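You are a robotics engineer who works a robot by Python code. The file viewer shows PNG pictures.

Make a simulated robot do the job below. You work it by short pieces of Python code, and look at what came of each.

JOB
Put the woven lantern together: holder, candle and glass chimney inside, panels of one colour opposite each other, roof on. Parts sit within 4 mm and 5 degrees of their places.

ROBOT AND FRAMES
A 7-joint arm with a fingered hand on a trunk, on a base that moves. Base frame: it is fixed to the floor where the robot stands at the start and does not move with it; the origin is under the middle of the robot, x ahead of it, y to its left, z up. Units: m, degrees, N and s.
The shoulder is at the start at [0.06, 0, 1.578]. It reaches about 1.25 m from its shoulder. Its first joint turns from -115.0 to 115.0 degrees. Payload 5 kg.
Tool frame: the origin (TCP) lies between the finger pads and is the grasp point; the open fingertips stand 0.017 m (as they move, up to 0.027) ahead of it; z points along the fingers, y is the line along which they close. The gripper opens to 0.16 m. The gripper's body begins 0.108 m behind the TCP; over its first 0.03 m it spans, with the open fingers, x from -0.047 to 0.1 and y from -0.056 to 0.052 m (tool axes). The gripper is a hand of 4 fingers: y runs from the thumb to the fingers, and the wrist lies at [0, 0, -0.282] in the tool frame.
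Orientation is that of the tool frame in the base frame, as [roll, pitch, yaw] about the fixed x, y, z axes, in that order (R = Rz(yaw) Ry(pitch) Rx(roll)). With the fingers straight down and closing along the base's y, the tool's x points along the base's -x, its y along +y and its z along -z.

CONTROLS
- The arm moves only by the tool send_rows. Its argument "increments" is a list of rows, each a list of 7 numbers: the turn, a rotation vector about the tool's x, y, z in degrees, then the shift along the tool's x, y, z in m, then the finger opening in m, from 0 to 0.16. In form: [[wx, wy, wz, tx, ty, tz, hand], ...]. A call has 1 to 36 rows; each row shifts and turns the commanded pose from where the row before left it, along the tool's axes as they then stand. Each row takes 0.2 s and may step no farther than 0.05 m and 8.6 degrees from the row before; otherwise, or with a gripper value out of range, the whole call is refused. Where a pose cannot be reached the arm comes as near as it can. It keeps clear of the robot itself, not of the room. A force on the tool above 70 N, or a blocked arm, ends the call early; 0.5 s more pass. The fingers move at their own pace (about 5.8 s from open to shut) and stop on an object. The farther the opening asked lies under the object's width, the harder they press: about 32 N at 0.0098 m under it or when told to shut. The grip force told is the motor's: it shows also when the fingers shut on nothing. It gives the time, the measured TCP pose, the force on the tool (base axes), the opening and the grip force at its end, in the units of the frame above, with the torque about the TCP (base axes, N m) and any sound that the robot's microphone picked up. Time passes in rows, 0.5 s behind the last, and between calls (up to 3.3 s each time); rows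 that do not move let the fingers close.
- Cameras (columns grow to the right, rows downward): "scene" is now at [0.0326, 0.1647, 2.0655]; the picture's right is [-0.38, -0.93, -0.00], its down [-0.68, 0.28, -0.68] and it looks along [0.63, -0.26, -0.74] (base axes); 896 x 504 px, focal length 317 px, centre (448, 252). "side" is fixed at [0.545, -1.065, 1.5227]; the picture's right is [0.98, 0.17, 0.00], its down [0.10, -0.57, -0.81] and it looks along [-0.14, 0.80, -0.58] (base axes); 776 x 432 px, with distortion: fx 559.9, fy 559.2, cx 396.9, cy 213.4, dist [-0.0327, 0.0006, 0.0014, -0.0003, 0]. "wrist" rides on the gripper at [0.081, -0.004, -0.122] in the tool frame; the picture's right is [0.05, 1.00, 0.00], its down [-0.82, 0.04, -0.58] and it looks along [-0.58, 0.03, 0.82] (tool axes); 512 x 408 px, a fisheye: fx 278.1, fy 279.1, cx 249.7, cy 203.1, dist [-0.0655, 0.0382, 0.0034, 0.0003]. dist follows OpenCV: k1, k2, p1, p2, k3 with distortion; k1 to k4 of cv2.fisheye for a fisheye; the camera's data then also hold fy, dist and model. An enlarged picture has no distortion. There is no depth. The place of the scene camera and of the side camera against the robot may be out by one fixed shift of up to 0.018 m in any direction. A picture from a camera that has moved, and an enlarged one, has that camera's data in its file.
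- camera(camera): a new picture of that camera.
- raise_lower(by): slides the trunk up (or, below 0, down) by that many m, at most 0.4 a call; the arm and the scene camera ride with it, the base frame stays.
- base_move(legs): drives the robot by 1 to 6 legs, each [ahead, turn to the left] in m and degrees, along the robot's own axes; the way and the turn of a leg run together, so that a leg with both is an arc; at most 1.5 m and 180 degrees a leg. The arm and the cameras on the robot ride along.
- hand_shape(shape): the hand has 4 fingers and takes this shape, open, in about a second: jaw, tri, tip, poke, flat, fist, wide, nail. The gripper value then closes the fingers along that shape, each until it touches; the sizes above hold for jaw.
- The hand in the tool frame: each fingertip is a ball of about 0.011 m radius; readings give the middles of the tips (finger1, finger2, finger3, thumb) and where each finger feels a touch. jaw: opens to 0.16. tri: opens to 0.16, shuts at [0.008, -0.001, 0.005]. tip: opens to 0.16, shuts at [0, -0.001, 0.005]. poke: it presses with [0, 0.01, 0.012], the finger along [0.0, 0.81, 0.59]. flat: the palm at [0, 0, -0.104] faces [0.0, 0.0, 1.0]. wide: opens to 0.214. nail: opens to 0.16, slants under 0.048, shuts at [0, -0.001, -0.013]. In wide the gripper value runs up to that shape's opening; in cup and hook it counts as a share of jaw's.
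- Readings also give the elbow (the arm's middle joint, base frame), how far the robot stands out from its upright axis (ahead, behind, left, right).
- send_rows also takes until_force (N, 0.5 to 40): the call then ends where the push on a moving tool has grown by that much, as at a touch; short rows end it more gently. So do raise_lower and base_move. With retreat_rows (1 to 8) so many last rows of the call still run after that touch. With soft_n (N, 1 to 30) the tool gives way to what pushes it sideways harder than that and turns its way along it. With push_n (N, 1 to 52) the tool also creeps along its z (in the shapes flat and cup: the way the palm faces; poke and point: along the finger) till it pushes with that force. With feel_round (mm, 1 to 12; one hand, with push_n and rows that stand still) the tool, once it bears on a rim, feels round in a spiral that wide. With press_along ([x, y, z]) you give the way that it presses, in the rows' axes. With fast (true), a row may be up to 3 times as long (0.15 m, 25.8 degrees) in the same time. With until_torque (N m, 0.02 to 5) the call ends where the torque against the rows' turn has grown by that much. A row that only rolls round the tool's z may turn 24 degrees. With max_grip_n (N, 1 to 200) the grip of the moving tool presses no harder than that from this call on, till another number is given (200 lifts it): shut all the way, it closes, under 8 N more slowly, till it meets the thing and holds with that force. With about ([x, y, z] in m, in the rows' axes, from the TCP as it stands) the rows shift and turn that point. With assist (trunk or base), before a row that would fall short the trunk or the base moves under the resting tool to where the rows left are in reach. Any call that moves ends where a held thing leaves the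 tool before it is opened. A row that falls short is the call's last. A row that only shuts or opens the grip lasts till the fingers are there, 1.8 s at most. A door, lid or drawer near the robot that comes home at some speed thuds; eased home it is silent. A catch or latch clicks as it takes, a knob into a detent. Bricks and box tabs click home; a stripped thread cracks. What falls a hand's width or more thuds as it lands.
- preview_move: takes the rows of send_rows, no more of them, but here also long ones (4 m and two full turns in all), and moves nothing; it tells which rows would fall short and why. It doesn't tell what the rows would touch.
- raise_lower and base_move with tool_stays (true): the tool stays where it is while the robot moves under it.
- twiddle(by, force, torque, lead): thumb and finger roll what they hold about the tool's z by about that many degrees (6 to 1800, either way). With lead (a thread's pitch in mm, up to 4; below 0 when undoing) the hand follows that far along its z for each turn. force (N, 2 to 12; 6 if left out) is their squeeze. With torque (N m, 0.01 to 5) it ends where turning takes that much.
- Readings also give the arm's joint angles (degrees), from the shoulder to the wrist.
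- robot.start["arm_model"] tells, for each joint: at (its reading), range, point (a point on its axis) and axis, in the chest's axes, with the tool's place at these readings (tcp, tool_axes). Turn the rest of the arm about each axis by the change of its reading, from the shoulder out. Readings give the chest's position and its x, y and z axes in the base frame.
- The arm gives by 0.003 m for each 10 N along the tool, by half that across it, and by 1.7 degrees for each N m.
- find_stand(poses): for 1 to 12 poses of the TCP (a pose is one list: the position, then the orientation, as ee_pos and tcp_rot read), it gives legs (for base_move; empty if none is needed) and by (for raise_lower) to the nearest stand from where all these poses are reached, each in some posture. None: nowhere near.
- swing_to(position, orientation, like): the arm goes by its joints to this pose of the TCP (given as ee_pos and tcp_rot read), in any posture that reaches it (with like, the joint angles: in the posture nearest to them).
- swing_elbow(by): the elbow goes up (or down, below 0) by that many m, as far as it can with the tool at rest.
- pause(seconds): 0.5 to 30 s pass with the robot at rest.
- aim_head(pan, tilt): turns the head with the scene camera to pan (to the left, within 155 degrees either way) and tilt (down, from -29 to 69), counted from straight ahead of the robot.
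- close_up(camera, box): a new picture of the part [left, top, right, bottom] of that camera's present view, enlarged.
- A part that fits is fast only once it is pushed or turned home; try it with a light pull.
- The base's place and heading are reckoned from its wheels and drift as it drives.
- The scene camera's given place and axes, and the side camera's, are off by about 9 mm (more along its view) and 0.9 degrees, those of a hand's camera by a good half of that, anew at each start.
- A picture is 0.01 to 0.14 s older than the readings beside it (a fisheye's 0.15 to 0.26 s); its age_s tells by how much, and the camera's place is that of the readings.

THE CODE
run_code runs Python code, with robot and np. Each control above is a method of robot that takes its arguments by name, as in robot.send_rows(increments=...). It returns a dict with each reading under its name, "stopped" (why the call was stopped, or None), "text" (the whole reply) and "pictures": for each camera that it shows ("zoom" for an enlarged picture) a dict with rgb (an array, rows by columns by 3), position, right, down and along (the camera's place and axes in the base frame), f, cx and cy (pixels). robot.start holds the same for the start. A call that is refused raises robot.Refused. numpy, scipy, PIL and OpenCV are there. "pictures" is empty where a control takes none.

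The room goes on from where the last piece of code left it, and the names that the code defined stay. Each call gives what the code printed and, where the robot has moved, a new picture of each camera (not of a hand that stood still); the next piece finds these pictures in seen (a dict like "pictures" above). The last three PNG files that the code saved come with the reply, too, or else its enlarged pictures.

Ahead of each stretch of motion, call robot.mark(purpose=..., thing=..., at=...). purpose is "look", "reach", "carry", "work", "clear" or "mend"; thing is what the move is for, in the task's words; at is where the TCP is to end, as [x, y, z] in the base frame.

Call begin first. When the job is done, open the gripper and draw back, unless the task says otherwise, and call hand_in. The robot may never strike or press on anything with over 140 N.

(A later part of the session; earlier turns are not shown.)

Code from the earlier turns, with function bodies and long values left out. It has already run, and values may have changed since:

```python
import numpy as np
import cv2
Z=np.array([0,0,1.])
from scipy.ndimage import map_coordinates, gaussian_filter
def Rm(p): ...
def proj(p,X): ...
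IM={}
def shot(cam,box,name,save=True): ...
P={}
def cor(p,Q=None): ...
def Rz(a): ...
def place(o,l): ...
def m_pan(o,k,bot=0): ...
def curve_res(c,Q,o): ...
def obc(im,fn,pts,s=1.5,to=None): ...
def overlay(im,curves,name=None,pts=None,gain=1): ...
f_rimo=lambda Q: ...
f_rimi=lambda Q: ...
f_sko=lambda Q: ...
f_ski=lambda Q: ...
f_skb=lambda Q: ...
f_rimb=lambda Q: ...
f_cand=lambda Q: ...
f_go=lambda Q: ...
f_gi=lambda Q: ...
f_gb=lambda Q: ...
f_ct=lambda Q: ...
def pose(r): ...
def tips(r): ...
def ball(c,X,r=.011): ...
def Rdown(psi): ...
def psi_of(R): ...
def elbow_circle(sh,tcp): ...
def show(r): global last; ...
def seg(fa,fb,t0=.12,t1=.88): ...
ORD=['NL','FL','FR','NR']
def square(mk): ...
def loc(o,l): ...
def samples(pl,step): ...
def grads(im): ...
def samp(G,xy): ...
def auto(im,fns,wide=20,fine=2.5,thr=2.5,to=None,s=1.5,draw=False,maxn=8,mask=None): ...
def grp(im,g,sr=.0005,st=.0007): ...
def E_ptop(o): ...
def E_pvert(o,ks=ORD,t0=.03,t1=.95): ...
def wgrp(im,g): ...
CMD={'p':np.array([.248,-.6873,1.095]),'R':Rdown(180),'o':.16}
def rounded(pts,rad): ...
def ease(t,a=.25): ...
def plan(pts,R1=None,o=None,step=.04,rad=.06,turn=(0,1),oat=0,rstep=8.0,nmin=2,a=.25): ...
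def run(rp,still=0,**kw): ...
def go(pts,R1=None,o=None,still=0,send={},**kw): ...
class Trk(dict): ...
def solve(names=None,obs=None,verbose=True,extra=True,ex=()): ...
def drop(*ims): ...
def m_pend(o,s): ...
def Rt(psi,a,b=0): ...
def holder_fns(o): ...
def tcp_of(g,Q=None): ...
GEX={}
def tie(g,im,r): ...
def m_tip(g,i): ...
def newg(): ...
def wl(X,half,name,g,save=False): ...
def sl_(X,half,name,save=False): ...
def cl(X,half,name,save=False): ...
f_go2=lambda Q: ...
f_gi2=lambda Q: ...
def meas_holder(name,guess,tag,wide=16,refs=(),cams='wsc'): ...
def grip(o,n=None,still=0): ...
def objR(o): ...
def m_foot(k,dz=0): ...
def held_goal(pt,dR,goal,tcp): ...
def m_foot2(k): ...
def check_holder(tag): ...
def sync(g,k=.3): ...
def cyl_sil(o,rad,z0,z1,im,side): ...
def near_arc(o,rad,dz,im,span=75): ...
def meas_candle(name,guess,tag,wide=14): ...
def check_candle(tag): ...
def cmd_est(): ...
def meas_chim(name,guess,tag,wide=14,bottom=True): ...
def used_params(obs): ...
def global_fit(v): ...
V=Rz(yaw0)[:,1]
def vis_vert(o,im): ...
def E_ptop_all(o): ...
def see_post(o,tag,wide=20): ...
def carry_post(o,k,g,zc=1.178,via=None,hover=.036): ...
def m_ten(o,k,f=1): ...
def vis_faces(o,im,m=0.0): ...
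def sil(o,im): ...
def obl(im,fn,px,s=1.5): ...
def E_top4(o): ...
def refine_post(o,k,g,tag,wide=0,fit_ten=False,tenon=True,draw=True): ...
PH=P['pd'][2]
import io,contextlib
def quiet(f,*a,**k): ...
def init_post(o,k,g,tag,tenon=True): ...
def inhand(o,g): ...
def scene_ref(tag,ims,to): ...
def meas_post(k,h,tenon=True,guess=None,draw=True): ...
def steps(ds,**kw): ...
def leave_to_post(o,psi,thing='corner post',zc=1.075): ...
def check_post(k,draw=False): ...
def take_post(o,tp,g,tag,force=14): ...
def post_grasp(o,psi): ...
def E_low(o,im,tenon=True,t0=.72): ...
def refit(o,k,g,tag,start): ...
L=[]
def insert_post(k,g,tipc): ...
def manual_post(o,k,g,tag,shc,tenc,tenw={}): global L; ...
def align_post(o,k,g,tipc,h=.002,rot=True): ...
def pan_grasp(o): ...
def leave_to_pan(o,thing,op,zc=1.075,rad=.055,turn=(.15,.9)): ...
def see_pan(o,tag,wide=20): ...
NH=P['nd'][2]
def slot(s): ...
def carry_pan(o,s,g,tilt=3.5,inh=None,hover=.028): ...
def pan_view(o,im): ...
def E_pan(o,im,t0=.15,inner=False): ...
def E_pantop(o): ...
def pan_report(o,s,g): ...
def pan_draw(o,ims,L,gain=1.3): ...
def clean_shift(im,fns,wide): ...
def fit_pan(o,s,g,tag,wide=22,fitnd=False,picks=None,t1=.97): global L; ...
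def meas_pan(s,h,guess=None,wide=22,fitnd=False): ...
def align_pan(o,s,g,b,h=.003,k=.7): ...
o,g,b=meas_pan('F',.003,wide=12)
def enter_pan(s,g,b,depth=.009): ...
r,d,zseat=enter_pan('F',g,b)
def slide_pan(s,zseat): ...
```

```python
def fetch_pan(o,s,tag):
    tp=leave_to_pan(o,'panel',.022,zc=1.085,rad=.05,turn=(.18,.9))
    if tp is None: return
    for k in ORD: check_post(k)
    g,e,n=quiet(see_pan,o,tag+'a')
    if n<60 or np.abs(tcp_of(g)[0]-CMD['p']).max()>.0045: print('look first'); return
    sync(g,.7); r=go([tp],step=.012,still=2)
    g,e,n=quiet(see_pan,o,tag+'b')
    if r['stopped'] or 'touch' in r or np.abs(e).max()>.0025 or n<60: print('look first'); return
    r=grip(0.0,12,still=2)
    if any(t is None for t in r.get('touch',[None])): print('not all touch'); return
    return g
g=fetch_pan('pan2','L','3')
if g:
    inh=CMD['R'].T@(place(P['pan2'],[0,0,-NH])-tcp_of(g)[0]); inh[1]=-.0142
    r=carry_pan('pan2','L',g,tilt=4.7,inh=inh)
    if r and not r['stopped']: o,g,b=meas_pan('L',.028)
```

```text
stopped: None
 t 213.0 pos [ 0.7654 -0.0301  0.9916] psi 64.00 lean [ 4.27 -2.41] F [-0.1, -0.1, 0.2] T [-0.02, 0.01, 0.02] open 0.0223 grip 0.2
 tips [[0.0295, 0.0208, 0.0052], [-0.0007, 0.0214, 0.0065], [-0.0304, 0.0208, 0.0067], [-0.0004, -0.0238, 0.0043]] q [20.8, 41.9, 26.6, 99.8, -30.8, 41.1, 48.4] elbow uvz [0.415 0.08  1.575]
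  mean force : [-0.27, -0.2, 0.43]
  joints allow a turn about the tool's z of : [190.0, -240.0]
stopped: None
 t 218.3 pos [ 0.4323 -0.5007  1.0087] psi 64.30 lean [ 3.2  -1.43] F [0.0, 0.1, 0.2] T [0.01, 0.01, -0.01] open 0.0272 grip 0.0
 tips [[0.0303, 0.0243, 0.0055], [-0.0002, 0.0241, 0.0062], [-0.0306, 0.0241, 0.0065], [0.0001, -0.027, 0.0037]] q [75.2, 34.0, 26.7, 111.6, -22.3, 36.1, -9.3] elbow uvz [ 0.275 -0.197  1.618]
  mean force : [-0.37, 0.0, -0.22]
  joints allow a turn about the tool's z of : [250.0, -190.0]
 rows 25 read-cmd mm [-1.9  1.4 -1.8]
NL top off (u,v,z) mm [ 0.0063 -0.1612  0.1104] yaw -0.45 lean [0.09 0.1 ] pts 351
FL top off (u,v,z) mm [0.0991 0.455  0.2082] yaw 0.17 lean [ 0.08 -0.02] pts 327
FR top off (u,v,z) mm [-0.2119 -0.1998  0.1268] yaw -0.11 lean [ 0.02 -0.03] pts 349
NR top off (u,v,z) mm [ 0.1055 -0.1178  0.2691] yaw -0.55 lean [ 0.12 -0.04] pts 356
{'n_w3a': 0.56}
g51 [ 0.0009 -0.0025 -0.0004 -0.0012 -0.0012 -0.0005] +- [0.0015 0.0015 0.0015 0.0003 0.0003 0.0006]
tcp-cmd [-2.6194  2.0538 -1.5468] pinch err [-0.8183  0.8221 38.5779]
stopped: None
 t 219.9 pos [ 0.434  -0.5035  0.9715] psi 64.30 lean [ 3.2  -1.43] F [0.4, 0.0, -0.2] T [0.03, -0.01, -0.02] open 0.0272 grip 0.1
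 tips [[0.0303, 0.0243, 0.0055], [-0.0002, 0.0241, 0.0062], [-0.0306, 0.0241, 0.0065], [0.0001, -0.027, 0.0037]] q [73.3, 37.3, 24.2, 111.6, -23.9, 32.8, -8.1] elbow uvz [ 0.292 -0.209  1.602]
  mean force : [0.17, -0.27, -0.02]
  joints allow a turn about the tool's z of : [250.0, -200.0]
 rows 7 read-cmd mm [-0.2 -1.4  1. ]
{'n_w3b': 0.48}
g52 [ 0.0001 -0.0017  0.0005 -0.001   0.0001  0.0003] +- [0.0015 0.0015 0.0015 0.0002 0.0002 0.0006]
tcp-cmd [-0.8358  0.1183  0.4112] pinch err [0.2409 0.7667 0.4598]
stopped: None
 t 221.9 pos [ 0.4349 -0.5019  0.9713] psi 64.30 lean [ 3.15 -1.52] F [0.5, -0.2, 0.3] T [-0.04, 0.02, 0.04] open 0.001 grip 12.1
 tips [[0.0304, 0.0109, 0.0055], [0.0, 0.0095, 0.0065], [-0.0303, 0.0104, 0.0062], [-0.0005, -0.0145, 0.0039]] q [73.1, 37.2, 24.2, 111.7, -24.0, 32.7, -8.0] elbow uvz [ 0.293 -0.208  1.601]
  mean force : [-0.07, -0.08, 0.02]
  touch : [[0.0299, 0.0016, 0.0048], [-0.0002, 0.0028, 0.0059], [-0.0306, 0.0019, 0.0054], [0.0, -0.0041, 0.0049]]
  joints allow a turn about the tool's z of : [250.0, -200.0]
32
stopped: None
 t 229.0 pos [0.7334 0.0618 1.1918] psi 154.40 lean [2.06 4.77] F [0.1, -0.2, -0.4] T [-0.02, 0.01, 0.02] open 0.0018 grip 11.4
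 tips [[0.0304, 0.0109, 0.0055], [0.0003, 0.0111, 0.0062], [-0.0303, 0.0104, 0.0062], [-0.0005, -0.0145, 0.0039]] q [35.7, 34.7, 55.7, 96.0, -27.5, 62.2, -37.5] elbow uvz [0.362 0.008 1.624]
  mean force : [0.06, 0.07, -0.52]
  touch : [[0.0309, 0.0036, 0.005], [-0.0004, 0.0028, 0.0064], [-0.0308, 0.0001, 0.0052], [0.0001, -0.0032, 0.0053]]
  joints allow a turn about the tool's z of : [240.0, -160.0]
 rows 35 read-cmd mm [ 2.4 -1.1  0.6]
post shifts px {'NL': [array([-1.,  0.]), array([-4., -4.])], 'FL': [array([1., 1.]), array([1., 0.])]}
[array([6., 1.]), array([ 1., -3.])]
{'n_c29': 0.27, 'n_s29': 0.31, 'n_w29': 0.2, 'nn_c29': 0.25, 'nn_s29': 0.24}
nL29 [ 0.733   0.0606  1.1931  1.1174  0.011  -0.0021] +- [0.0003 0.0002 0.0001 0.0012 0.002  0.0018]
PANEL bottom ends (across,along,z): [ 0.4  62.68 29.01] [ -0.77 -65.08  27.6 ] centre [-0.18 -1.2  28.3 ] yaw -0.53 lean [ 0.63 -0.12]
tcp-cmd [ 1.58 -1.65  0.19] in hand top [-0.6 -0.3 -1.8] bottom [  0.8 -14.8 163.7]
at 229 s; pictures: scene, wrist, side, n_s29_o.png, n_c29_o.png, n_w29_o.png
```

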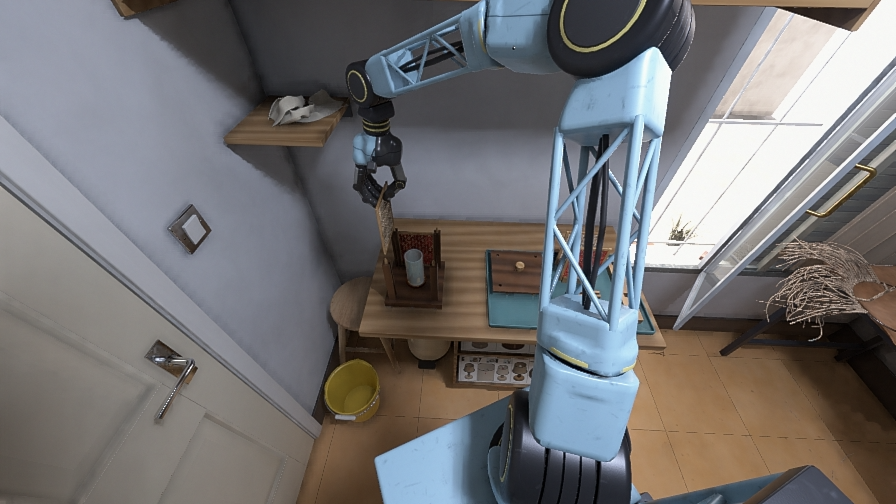

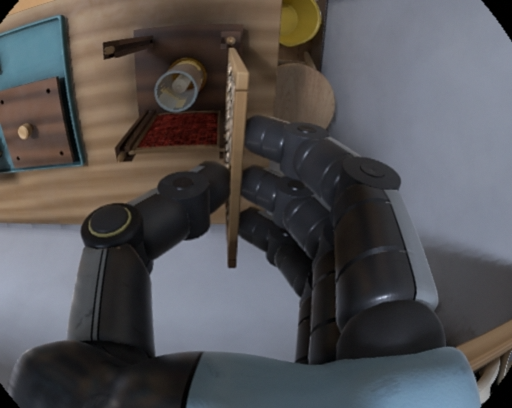

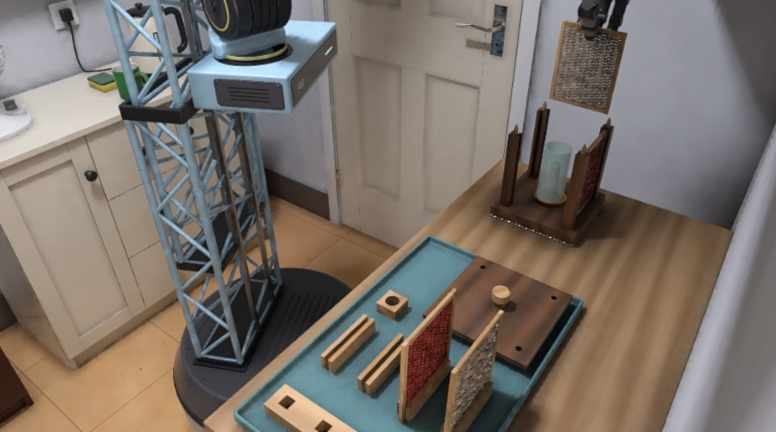

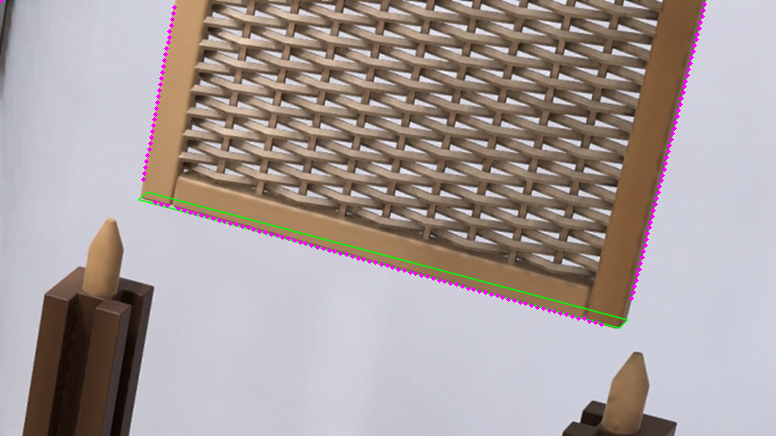

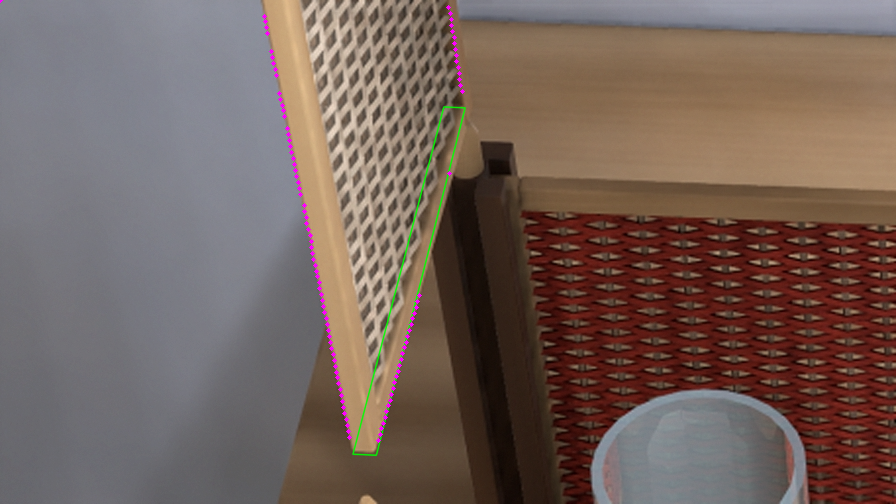

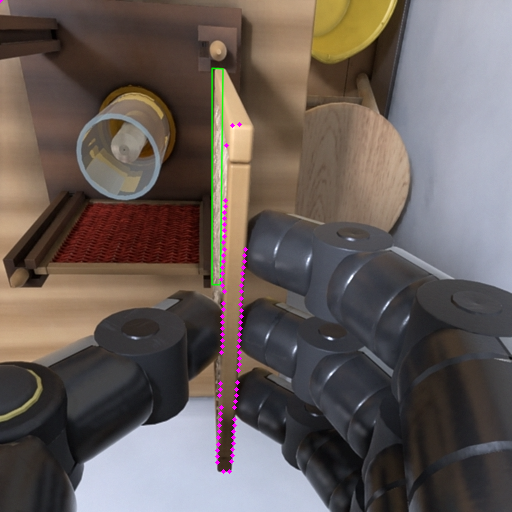

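```python
r=align_pan(o,'L',g,b)
o,g,b=meas_pan('L',.003,wide=12)
shot('wrist',[200,25,280,105],'e_w');
```

```text
stopped: None
 t 230.9 pos [0.73   0.0605 1.1652] psi 154.80 lean [2.23 4.03] F [0.0, -0.2, -0.3] T [0.03, 0.03, 0.03] open 0.0019 grip 11.8
 tips [[0.0304, 0.0109, 0.0055], [0.0003, 0.0111, 0.0062], [-0.0303, 0.0104, 0.0062], [-0.0005, -0.0145, 0.0039]] q [35.3, 35.9, 55.2, 98.0, -29.8, 59.6, -36.2] elbow uvz [0.368 0.008 1.62 ]
  mean force : [-0.07, 0.25, -0.45]
  touch : [[0.0307, 0.0036, 0.0045], [0.0005, 0.0021, 0.006], [-0.0297, 0.0007, 0.0047], [0.0, -0.004, 0.005]]
  joints allow a turn about the tool's z of : [280.0, -160.0]
 rows 9 read-cmd mm [-0.1 -2.5 -0.8]
post shifts px {'NL': [array([0., 1.]), array([-1., -1.])], 'FL': [array([1., 0.]), array([1., 0.])]}
[array([-2.,  4.]), array([10.,  1.])]
{'n_c30': 0.28, 'n_s30': 0.31, 'n_w30': 0.19, 'nn_c30': 0.23, 'nn_s30': 0.22}
nL30 [0.7304 0.0607 1.1676 1.1253 0.0039 0.0035] +- [0.0003 0.0002 0.0001 0.0013 0.002  0.0017]
PANEL bottom ends (across,along,z): [-1.98 63.9   2.99] [ -2.15 -63.86   2.5 ] centre [-2.07  0.02  2.75] yaw -0.07 lean [0.22 0.2 ]
tcp-cmd [ 0.03 -2.09 -0.51] in hand top [-0.3  0.1 -2.1] bottom [  1.2 -13.9 163.5]
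at 231 s; pictures: scene, wrist, side, n_c30_o.png, n_w30_o.png, e_w.png
```

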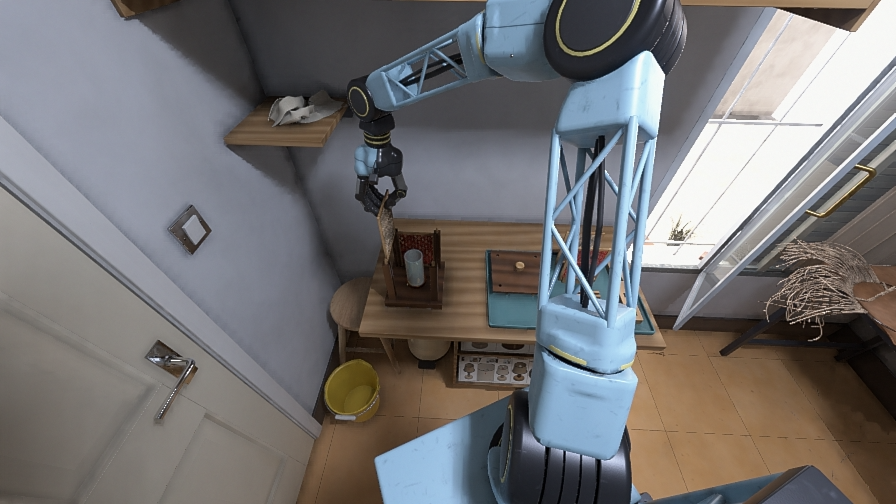

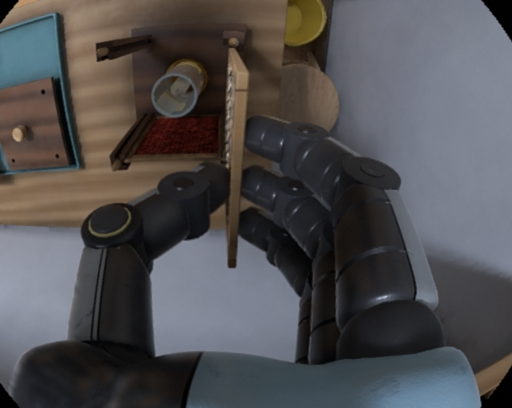

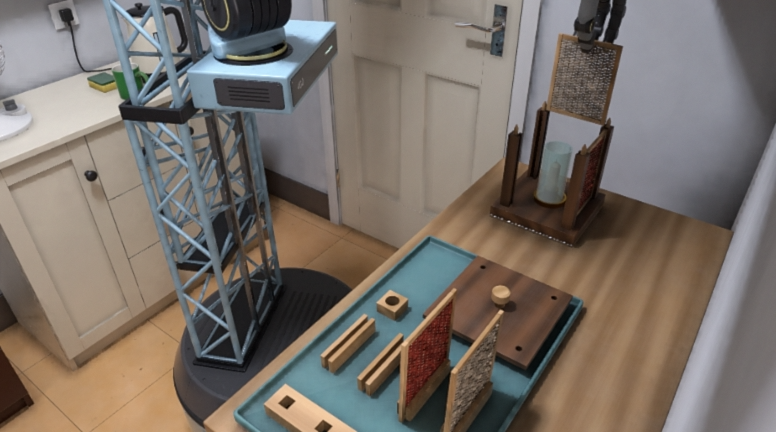

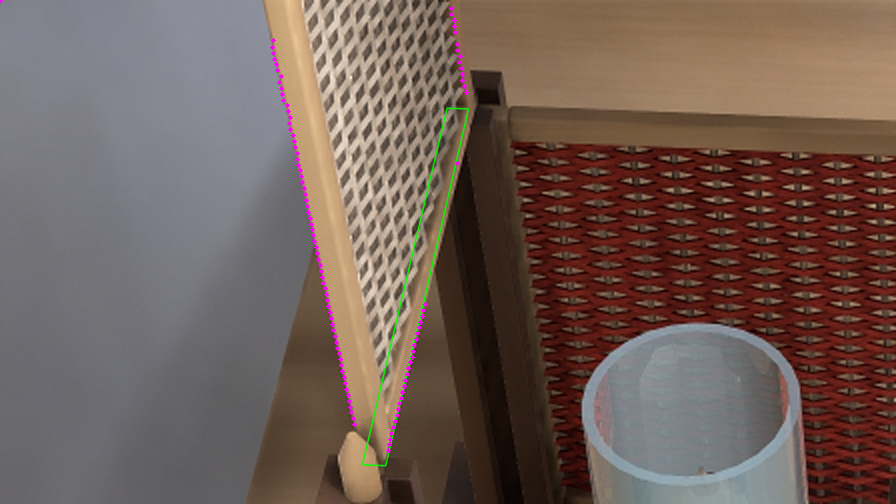

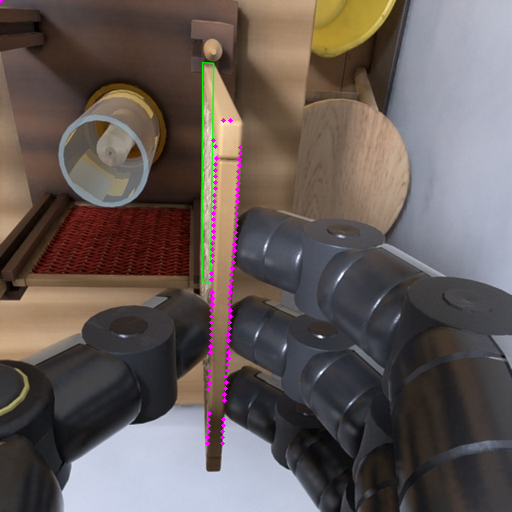

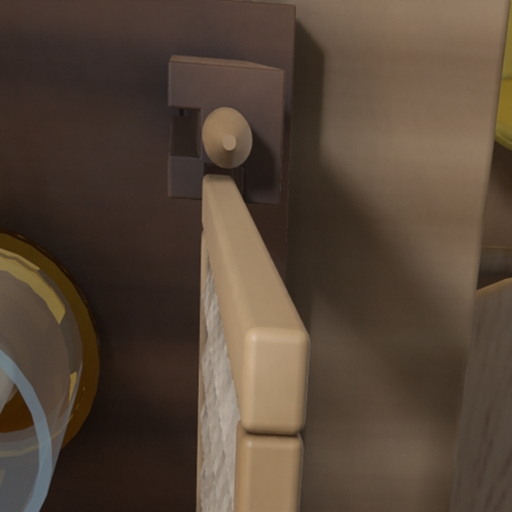

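```python
r,d,zseat=enter_pan('L',g,b+V*.0004)
```

```text
stopped: stopped in row 7: the force on the tool changed by as much as was asked; the commanded pose now lies on the row's line, as far along as the tool got
 t 232.8 pos [0.731  0.0637 1.1625] psi 154.80 lean [2.32 3.99] F [-0.2, 0.2, -0.4] T [0.0, -0.01, 0.01] open 0.0021 grip 12.0
 tips [[0.0299, 0.0117, 0.0059], [0.0003, 0.0111, 0.0062], [-0.0303, 0.0104, 0.0062], [-0.0005, -0.0145, 0.0039]] q [34.8, 36.1, 54.8, 98.1, -29.9, 59.3, -36.0] elbow uvz [0.368 0.011 1.615]
  touch : [[0.0312, 0.0023, 0.0055], [0.0003, 0.0022, 0.0065], [-0.03, 0.0013, 0.0051], [0.0002, -0.0037, 0.004]]
  joints allow a turn about the tool's z of : [280.0, -160.0]
  stopped in row 7 : the force on the tool changed by as much as was asked; the commanded pose now lies on the row's line, as far along as the tool got
 rows 7 read-cmd mm [0. 0. 0.]
panel in by mm 0.2879185261511763
at 233 s; pictures: scene, wrist, side, e_s.png, e_c.png, e_w.png
```

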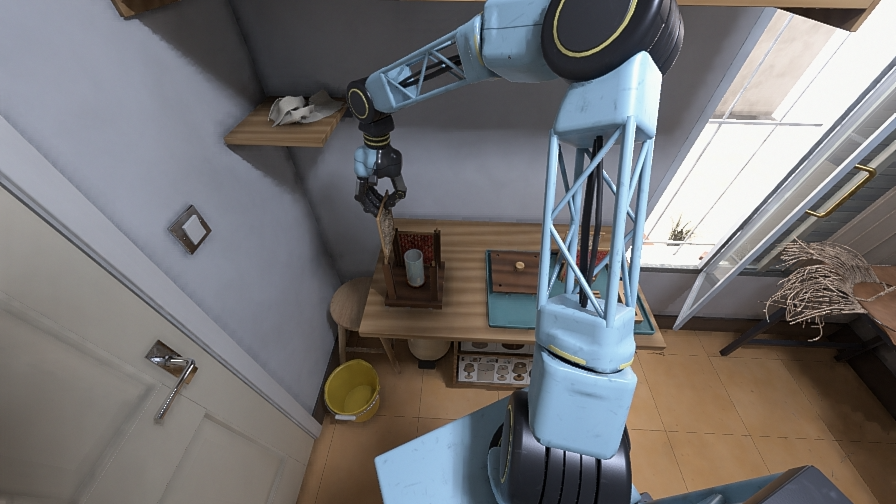

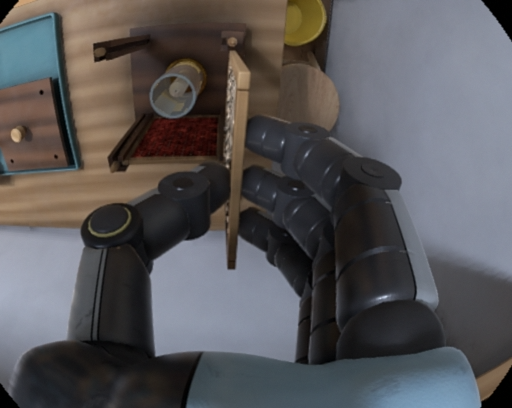

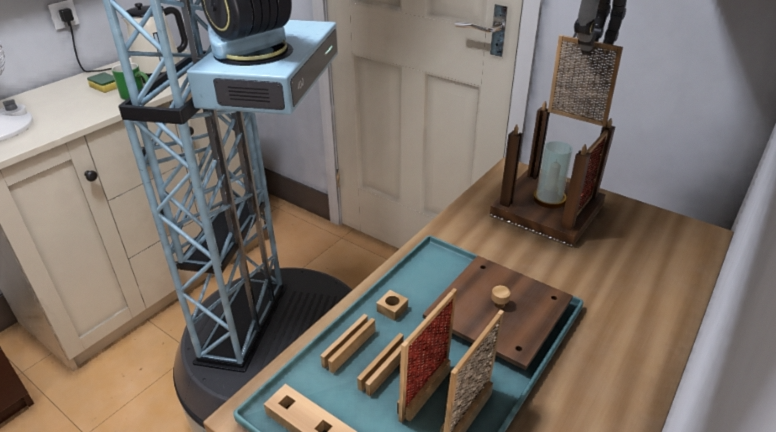

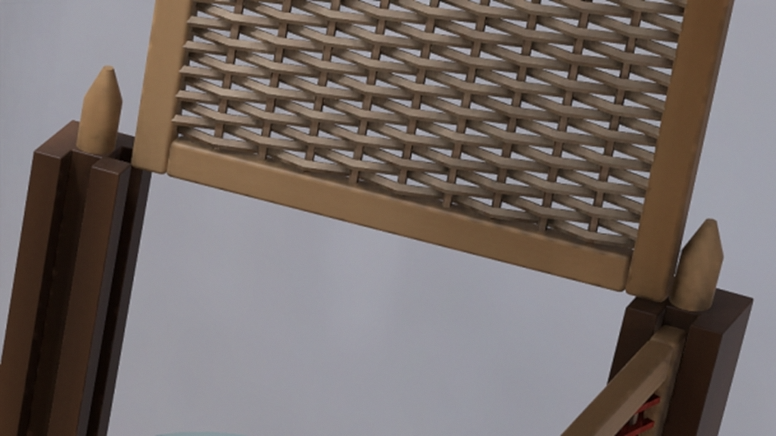

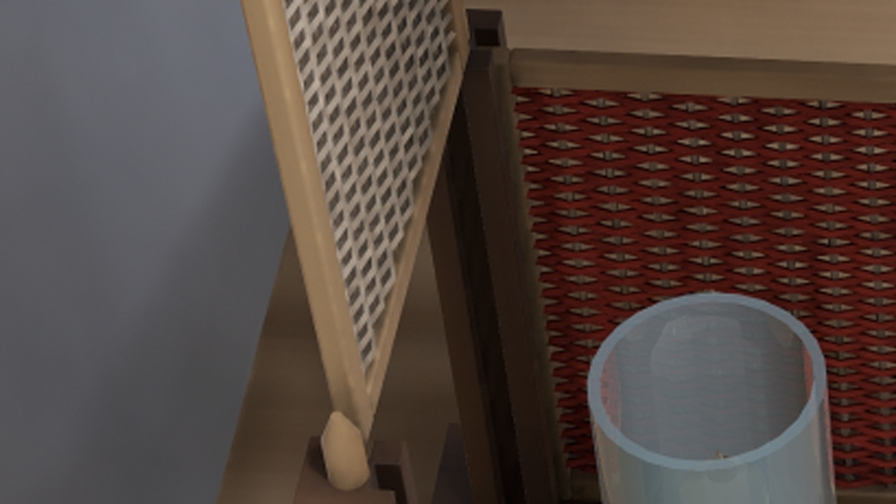

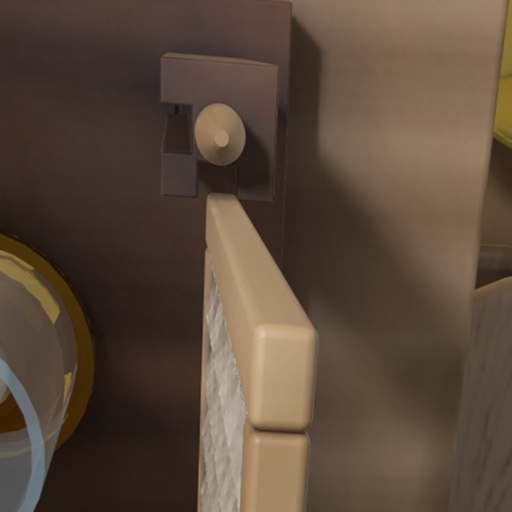

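```python
sv={k:P['P'+k].copy() for k in ORD}
for k in ('NL','FL','FR'): check_post(k)
now={k:P['P'+k].copy() for k in ORD}
for k in ORD: P['P'+k]=sv[k]
gs_=P[o].copy(); gs_[:3]+=V*.002-Z*.003; gs_[4]=-.016
o,g,b=meas_pan('L',.0,guess=gs_,wide=12)
```

```text
NL top off (u,v,z) mm [ 0.2015 -0.2127  0.1891] yaw 0.1 lean [0.04 0.1 ] pts 323
FL top off (u,v,z) mm [2.7288 0.1623 0.3892] yaw 0.39 lean [0.02 0.81] pts 249
FR top off (u,v,z) mm [ 0.437  -0.2559  0.5046] yaw -0.09 lean [-0.08  0.04] pts 321
post shifts px {'NL': [array([1., 0.]), array([-1., -1.])], 'FL': [array([4., 2.]), array([ 1., -4.])]}
[array([1., 1.]), array([0., 7.])]
{'n_c34': 0.28, 'n_s34': 0.37, 'n_w34': 0.21, 'nn_c34': 0.25, 'nn_s34': 0.24}
nL34 [ 0.7312  0.0627  1.1644  1.1151 -0.0185  0.0048] +- [0.0003 0.0002 0.0001 0.0013 0.002  0.0017]
PANEL bottom ends (across,along,z): [ 0.57 60.34 -1.64] [ -0.89 -67.4    0.72] centre [-0.16 -3.53 -0.46] yaw -0.66 lean [-1.06  0.27]
tcp-cmd [-0.15 -0.73 -0.17] in hand top [-0.4  0.1 -2. ] bottom [ -2.3 -13.9 163.6]
at 233 s; pictures: n_s34_o.png, n_c34_o.png, n_w34_o.png
```

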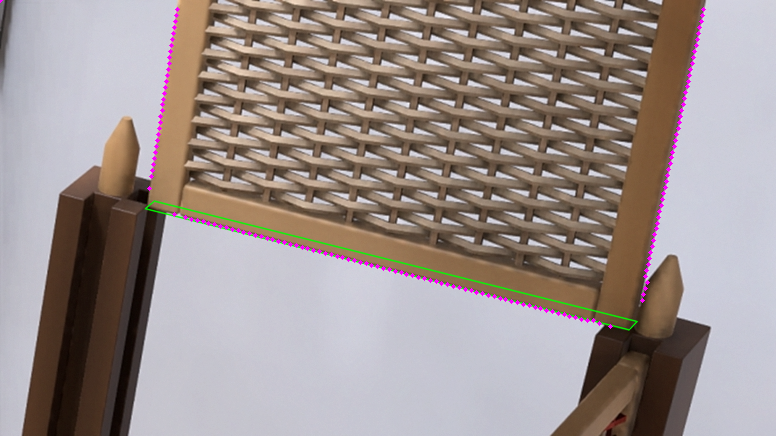

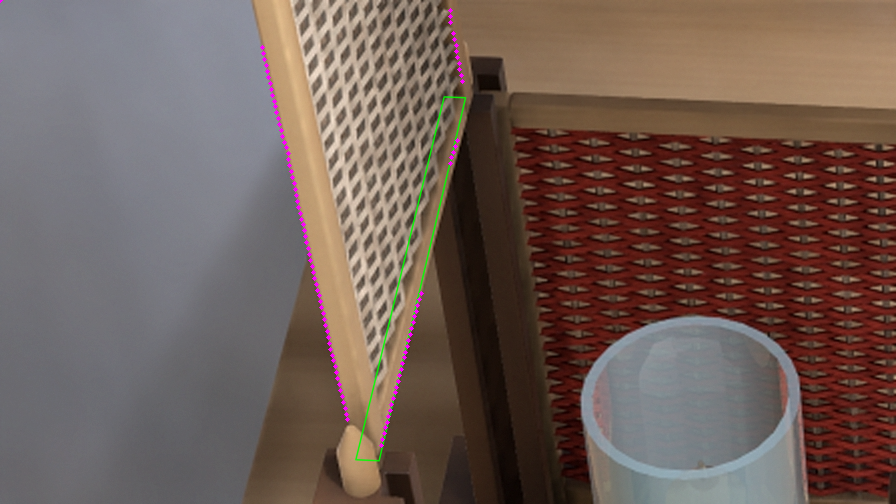

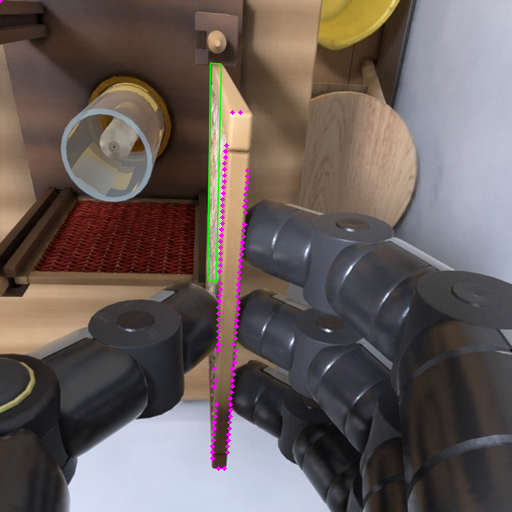

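```python
X=place(P[o],[0,-P['nd'][1],-NH])
wl(X,.02,'far_w',g); cl(X+[0,0,.01],.022,'far_c'); IM['far_c']['grp']='gc34'; sl_(X,.018,'far_s')
cs=[np.array([m_pan(o,q,1)(P) for q in ORD+['NL']]),seg(m_pan(o,'NR'),m_pan(o,'NR',1),.7,.9)(P)]
overlay('far_w',[],gain=1.8);overlay('far_c',cs,gain=1.6);overlay('far_s',cs,gain=1.8)
```

```text
at 233 s; pictures: far_w_o.png, far_c_o.png, far_s_o.png
```

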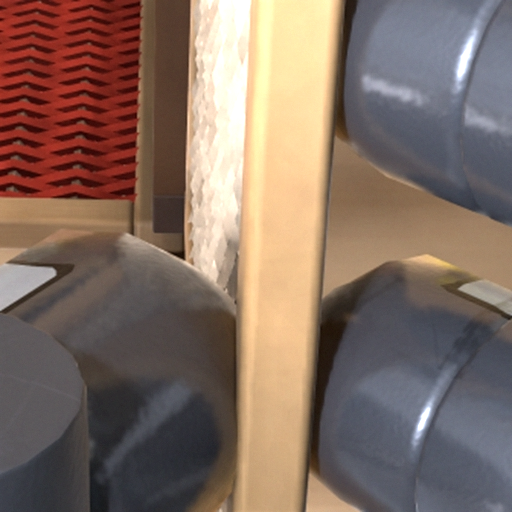

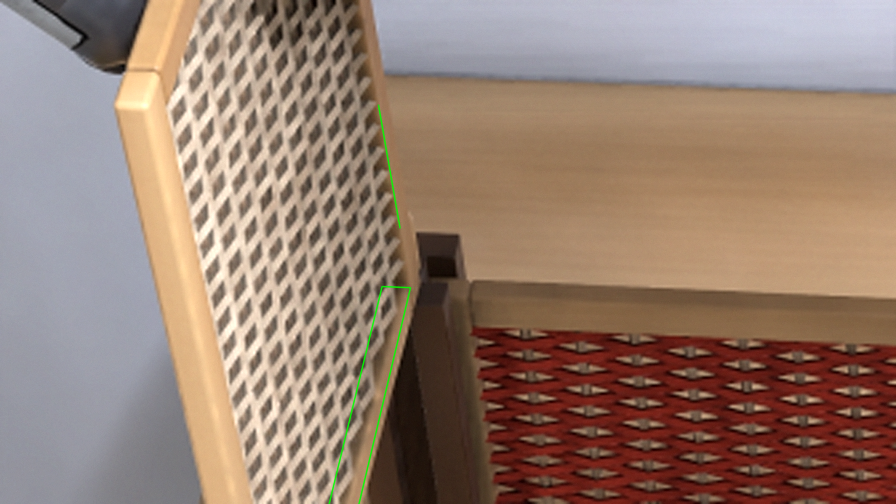

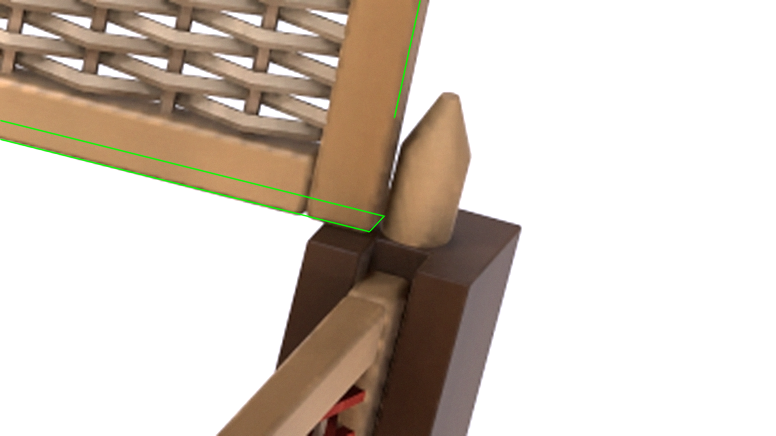

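```python
def texmask(im,thr=5,off=0):
    gx,gy=grads(im); mag=np.sqrt((gx**2+gy**2).sum(2)); tex=cv2.medianBlur(np.clip(mag*8,0,255).astype(np.uint8),15).astype(float)/8
    tex=cv2.dilate(tex,np.ones((7,7)))
    return lambda x: tex[np.clip(x[:,1].astype(int),0,tex.shape[0]-1),np.clip(x[:,0].astype(int),0,tex.shape[1]-1)]<thr
def wall_edge(im,fn,o,to,rng=16,s=1.5):
    "outline points where the wooden frame meets the bluish wall"
    c=cor(IM[im]); I=IM[im]['rgb'].astype(float); Wd=gaussian_filter((I[...,0]-I[...,2])/(I.sum(2)+30),.7); x,d,n=samples(proj(c,fn(P)),6)
    mid=proj(c,place(P[o],[0,0,-NH/2]))[0]; n=n*np.sign(((x-mid)*n).sum(1))[:,None]; offs=np.arange(rng,-rng,-.1); pts=[]
    for xi,ni in zip(x,n):
        q=xi+offs[:,None]*ni
        if q.min()<1 or q[:,0].max()>I.shape[1]-1 or q[:,1].max()>I.shape[0]-1: continue
        v=map_coordinates(Wd,[q[:,1]-.5,q[:,0]-.5],order=1)
        if v[:20].max()>0 or v.max()<.1: continue
        j=np.argmax(v>.05); lvl=(v[:20].mean()+v[j:j+45].max())/2; pts.append(q[np.argmax(v>lvl)])
    if len(pts)>=2: obc(im,fn,pts,s*np.sqrt(max(1,len(pts)/8)),to)
    return len(pts)
def fit_pan(o,s,g,tag,wide=22,fitnd=False):
    global L
    with contextlib.redirect_stdout(io.StringIO()):
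        for it in range(5):
            L=[]
            for im in ('n_s','n_c','nn_s','nn_c'):
                im+=tag; E=E_pan(o,im,.03); fa,ends=pan_view(o,im); dl=Rz(P[o][3]).T@(cor(IM[im])['position']-P[o][:3]); edgeon=abs(dl[1])>abs(dl[0])
                for i,fn in enumerate(E):
                    nw=wall_edge(im,fn,o,L,rng=wide if it==0 else 6)
                    far=edgeon and i==(1 if dl[1]>0 else 0)
                    if it>=1 and nw<12 and not far and im[1]=='_': auto(im,[fn],wide=0,to=L,fine=(0,6,4,2.5,2.5)[it],thr=1.8)
            auto('n_w'+tag,[E_pantop(o)[i] for i in (1,3)],wide=8 if it<2 else 0,to=L,fine=4 if it<3 else 2.5,s=2)
            solve([o,g],L,extra=False,ex=[GEX[g]],verbose=False)
    solve([o,g],L,extra=False,ex=[GEX[g]],verbose=[o])
    pan_draw(o,['n_s'+tag,'nn_c'+tag,'n_w'+tag],L)
    return pan_report(o,s,g)
b=fit_pan(o,'L',g,'34',14)
```

```text
{'n_c34': 0.09, 'n_s34': 0.24, 'n_w34': 0.15, 'nn_c34': 0.21, 'nn_s34': 0.25}
nL34 [ 0.7304  0.0618  1.165   1.0967 -0.0213  0.0022] +- [0.0003 0.0002 0.0002 0.0017 0.002  0.0018]
PANEL bottom ends (across,along,z): [ 0.88 60.1  -1.17] [ -2.94 -67.58   1.55] centre [-1.03 -3.74  0.19] yaw -1.71 lean [-1.22  0.13]
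tcp-cmd [-0.45 -1.59 -0.09] in hand top [-0.  -0.2 -2.6] bottom [ -2.4 -13.8 163. ]
at 233 s; pictures: n_s34_o.png, nn_c34_o.png, n_w34_o.png
```

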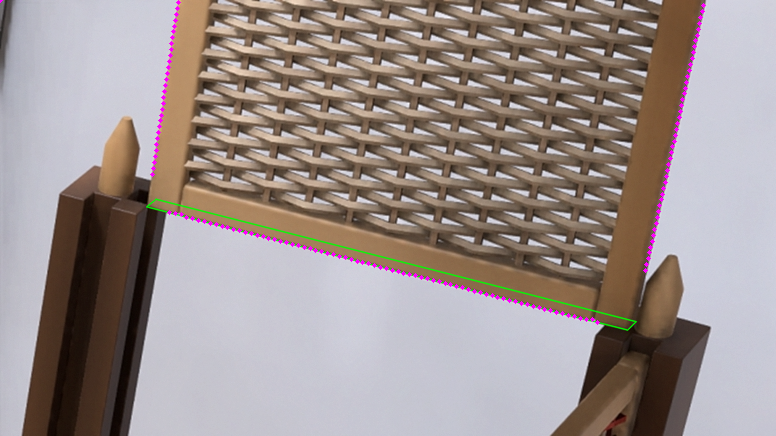

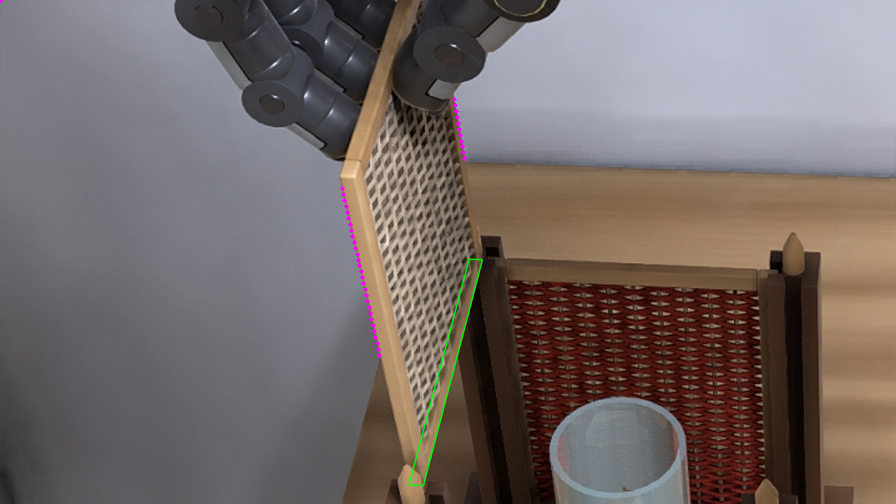

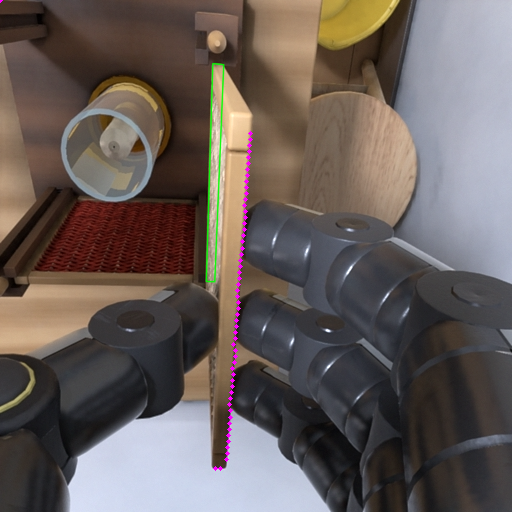

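```python
c,yw=slot('L')
robot.mark(purpose='mend',thing='panel',at=(CMD['p']+[0,0,.003]).tolist())
r=align_pan(o,'L',g,b,h=.003,k=1)
for k in ('NL','FL'): check_post(k)
o,g,b=meas_pan('L',.003,wide=14)
shot('wrist',[200,25,280,105],'e_w');
```

```text
stopped: None
 t 234.1 pos [0.7296 0.0647 1.1646] psi 156.40 lean [1.33 4.54] F [-0.2, 0.6, -0.4] T [0.03, -0.02, -0.07] open 0.0021 grip 11.8
 tips [[0.0299, 0.0117, 0.0059], [0.0003, 0.0111, 0.0062], [-0.0303, 0.0104, 0.0062], [-0.0005, -0.0145, 0.0039]] q [35.2, 36.7, 55.5, 97.3, -29.3, 60.6, -38.1] elbow uvz [0.372 0.01  1.617]
  mean force : [-0.16, -0.07, -0.6]
  touch : [[0.032, 0.0032, 0.0049], [0.0006, 0.0021, 0.0055], [-0.0298, 0.0009, 0.0042], [0.0003, -0.0048, 0.0049]]
  joints allow a turn about the tool's z of : [240.0, -160.0]
 rows 6 read-cmd mm [-0.9  2.  -0.7]
NL top off (u,v,z) mm [ 0.1961 -0.2451  0.2583] yaw 0.15 lean [0.02 0.07] pts 316
FL top off (u,v,z) mm [0.4561 0.0845 0.3529] yaw 0.39 lean [ 0.07 -0.09] pts 255
post shifts px {'NL': [array([-1.,  1.]), array([-1., -1.])], 'FL': [array([0., 1.]), array([-1.,  2.])]}
{'n_c37': 0.09, 'n_s37': 0.25, 'n_w37': 0.2, 'nn_c37': 0.2, 'nn_s37': 0.23}
nL37 [ 0.7299  0.0628  1.1679  1.1267 -0.0038 -0.001 ] +- [0.0003 0.0002 0.0002 0.0018 0.0021 0.0018]
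PANEL bottom ends (across,along,z): [ 0.39 64.23  2.81] [  0.67 -63.53   3.29] centre [0.53 0.35 3.05] yaw 0.13 lean [-0.22 -0.06]
tcp-cmd [-0.7   0.49 -0.45] in hand top [-0.2 -0.1 -3.1] bottom [ -2.6 -13.6 162.5]
at 234 s; pictures: scene, wrist, side, nn_c37_o.png, n_w37_o.png, e_w.png
```

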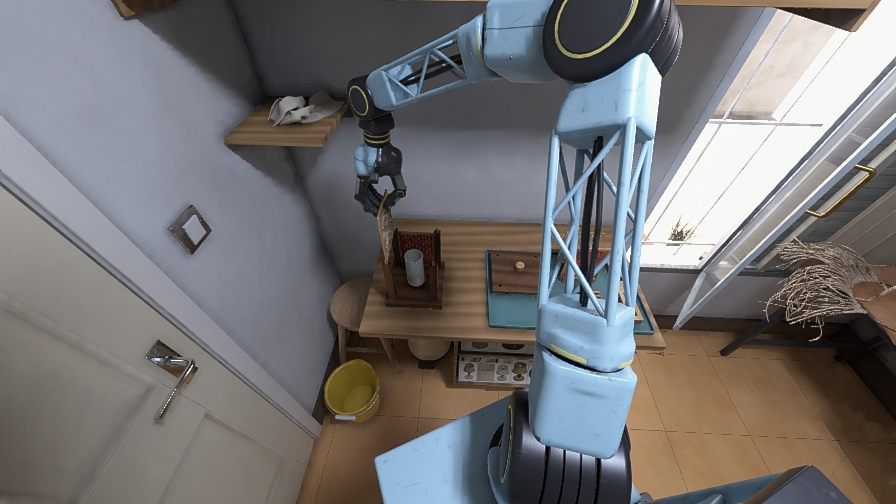

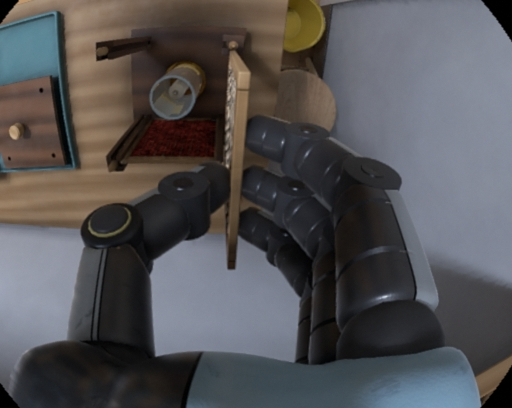

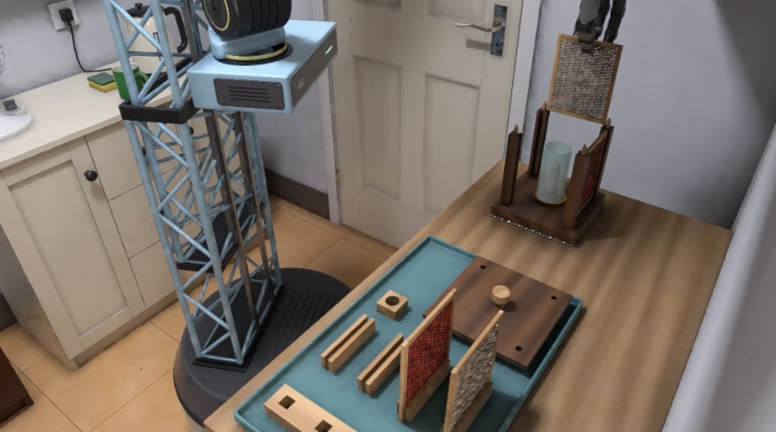

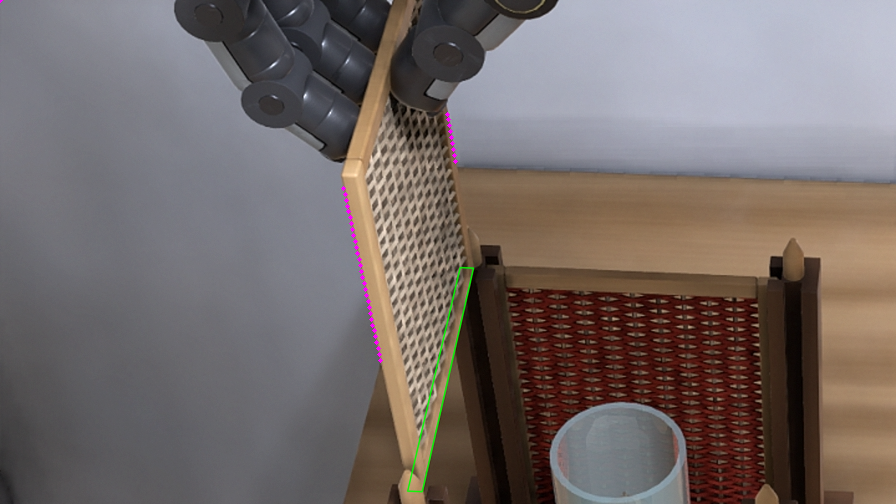

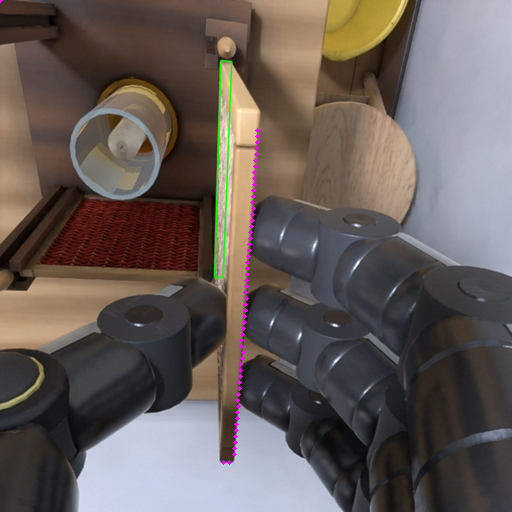

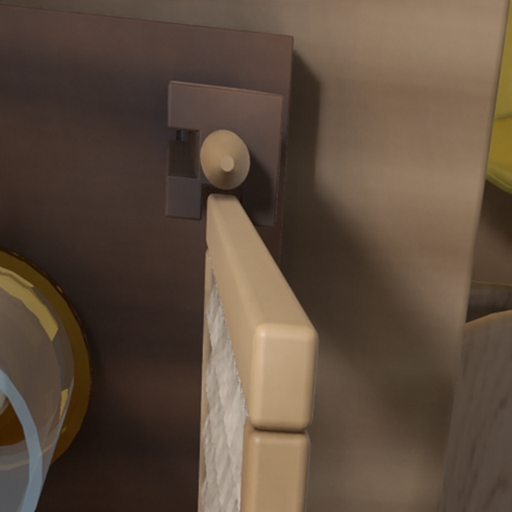

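```python
import inspect
robot.mark(purpose='carry',thing='panel',at=(CMD['p']-[0,0,PH+.003]).tolist())
r,d,zseat=enter_pan('L',g,b)
```

```text
stopped: None
 t 236.0 pos [0.7297 0.0633 1.1525] psi 156.30 lean [1.29 4.67] F [0.5, 1.1, -0.9] T [0.03, 0.0, 0.0] open 0.0021 grip 11.8
 tips [[0.0299, 0.0117, 0.0059], [0.0003, 0.0111, 0.0062], [-0.0303, 0.0104, 0.0062], [-0.0005, -0.0145, 0.0039]] q [34.9, 37.2, 54.8, 98.1, -29.9, 59.4, -37.8] elbow uvz [0.378 0.009 1.614]
  touch : [[0.0307, 0.0033, 0.0047], [0.0005, 0.0019, 0.0063], [-0.0295, 0.0011, 0.0054], [0.0002, -0.0047, 0.0044]]
  joints allow a turn about the tool's z of : [280.0, -160.0]
 rows 7 read-cmd mm [-0.2  0.7 -0.3]
panel in by mm 9.255949017200727
at 236 s; pictures: scene, wrist, side, e_s.png, e_c.png, e_w.png
```

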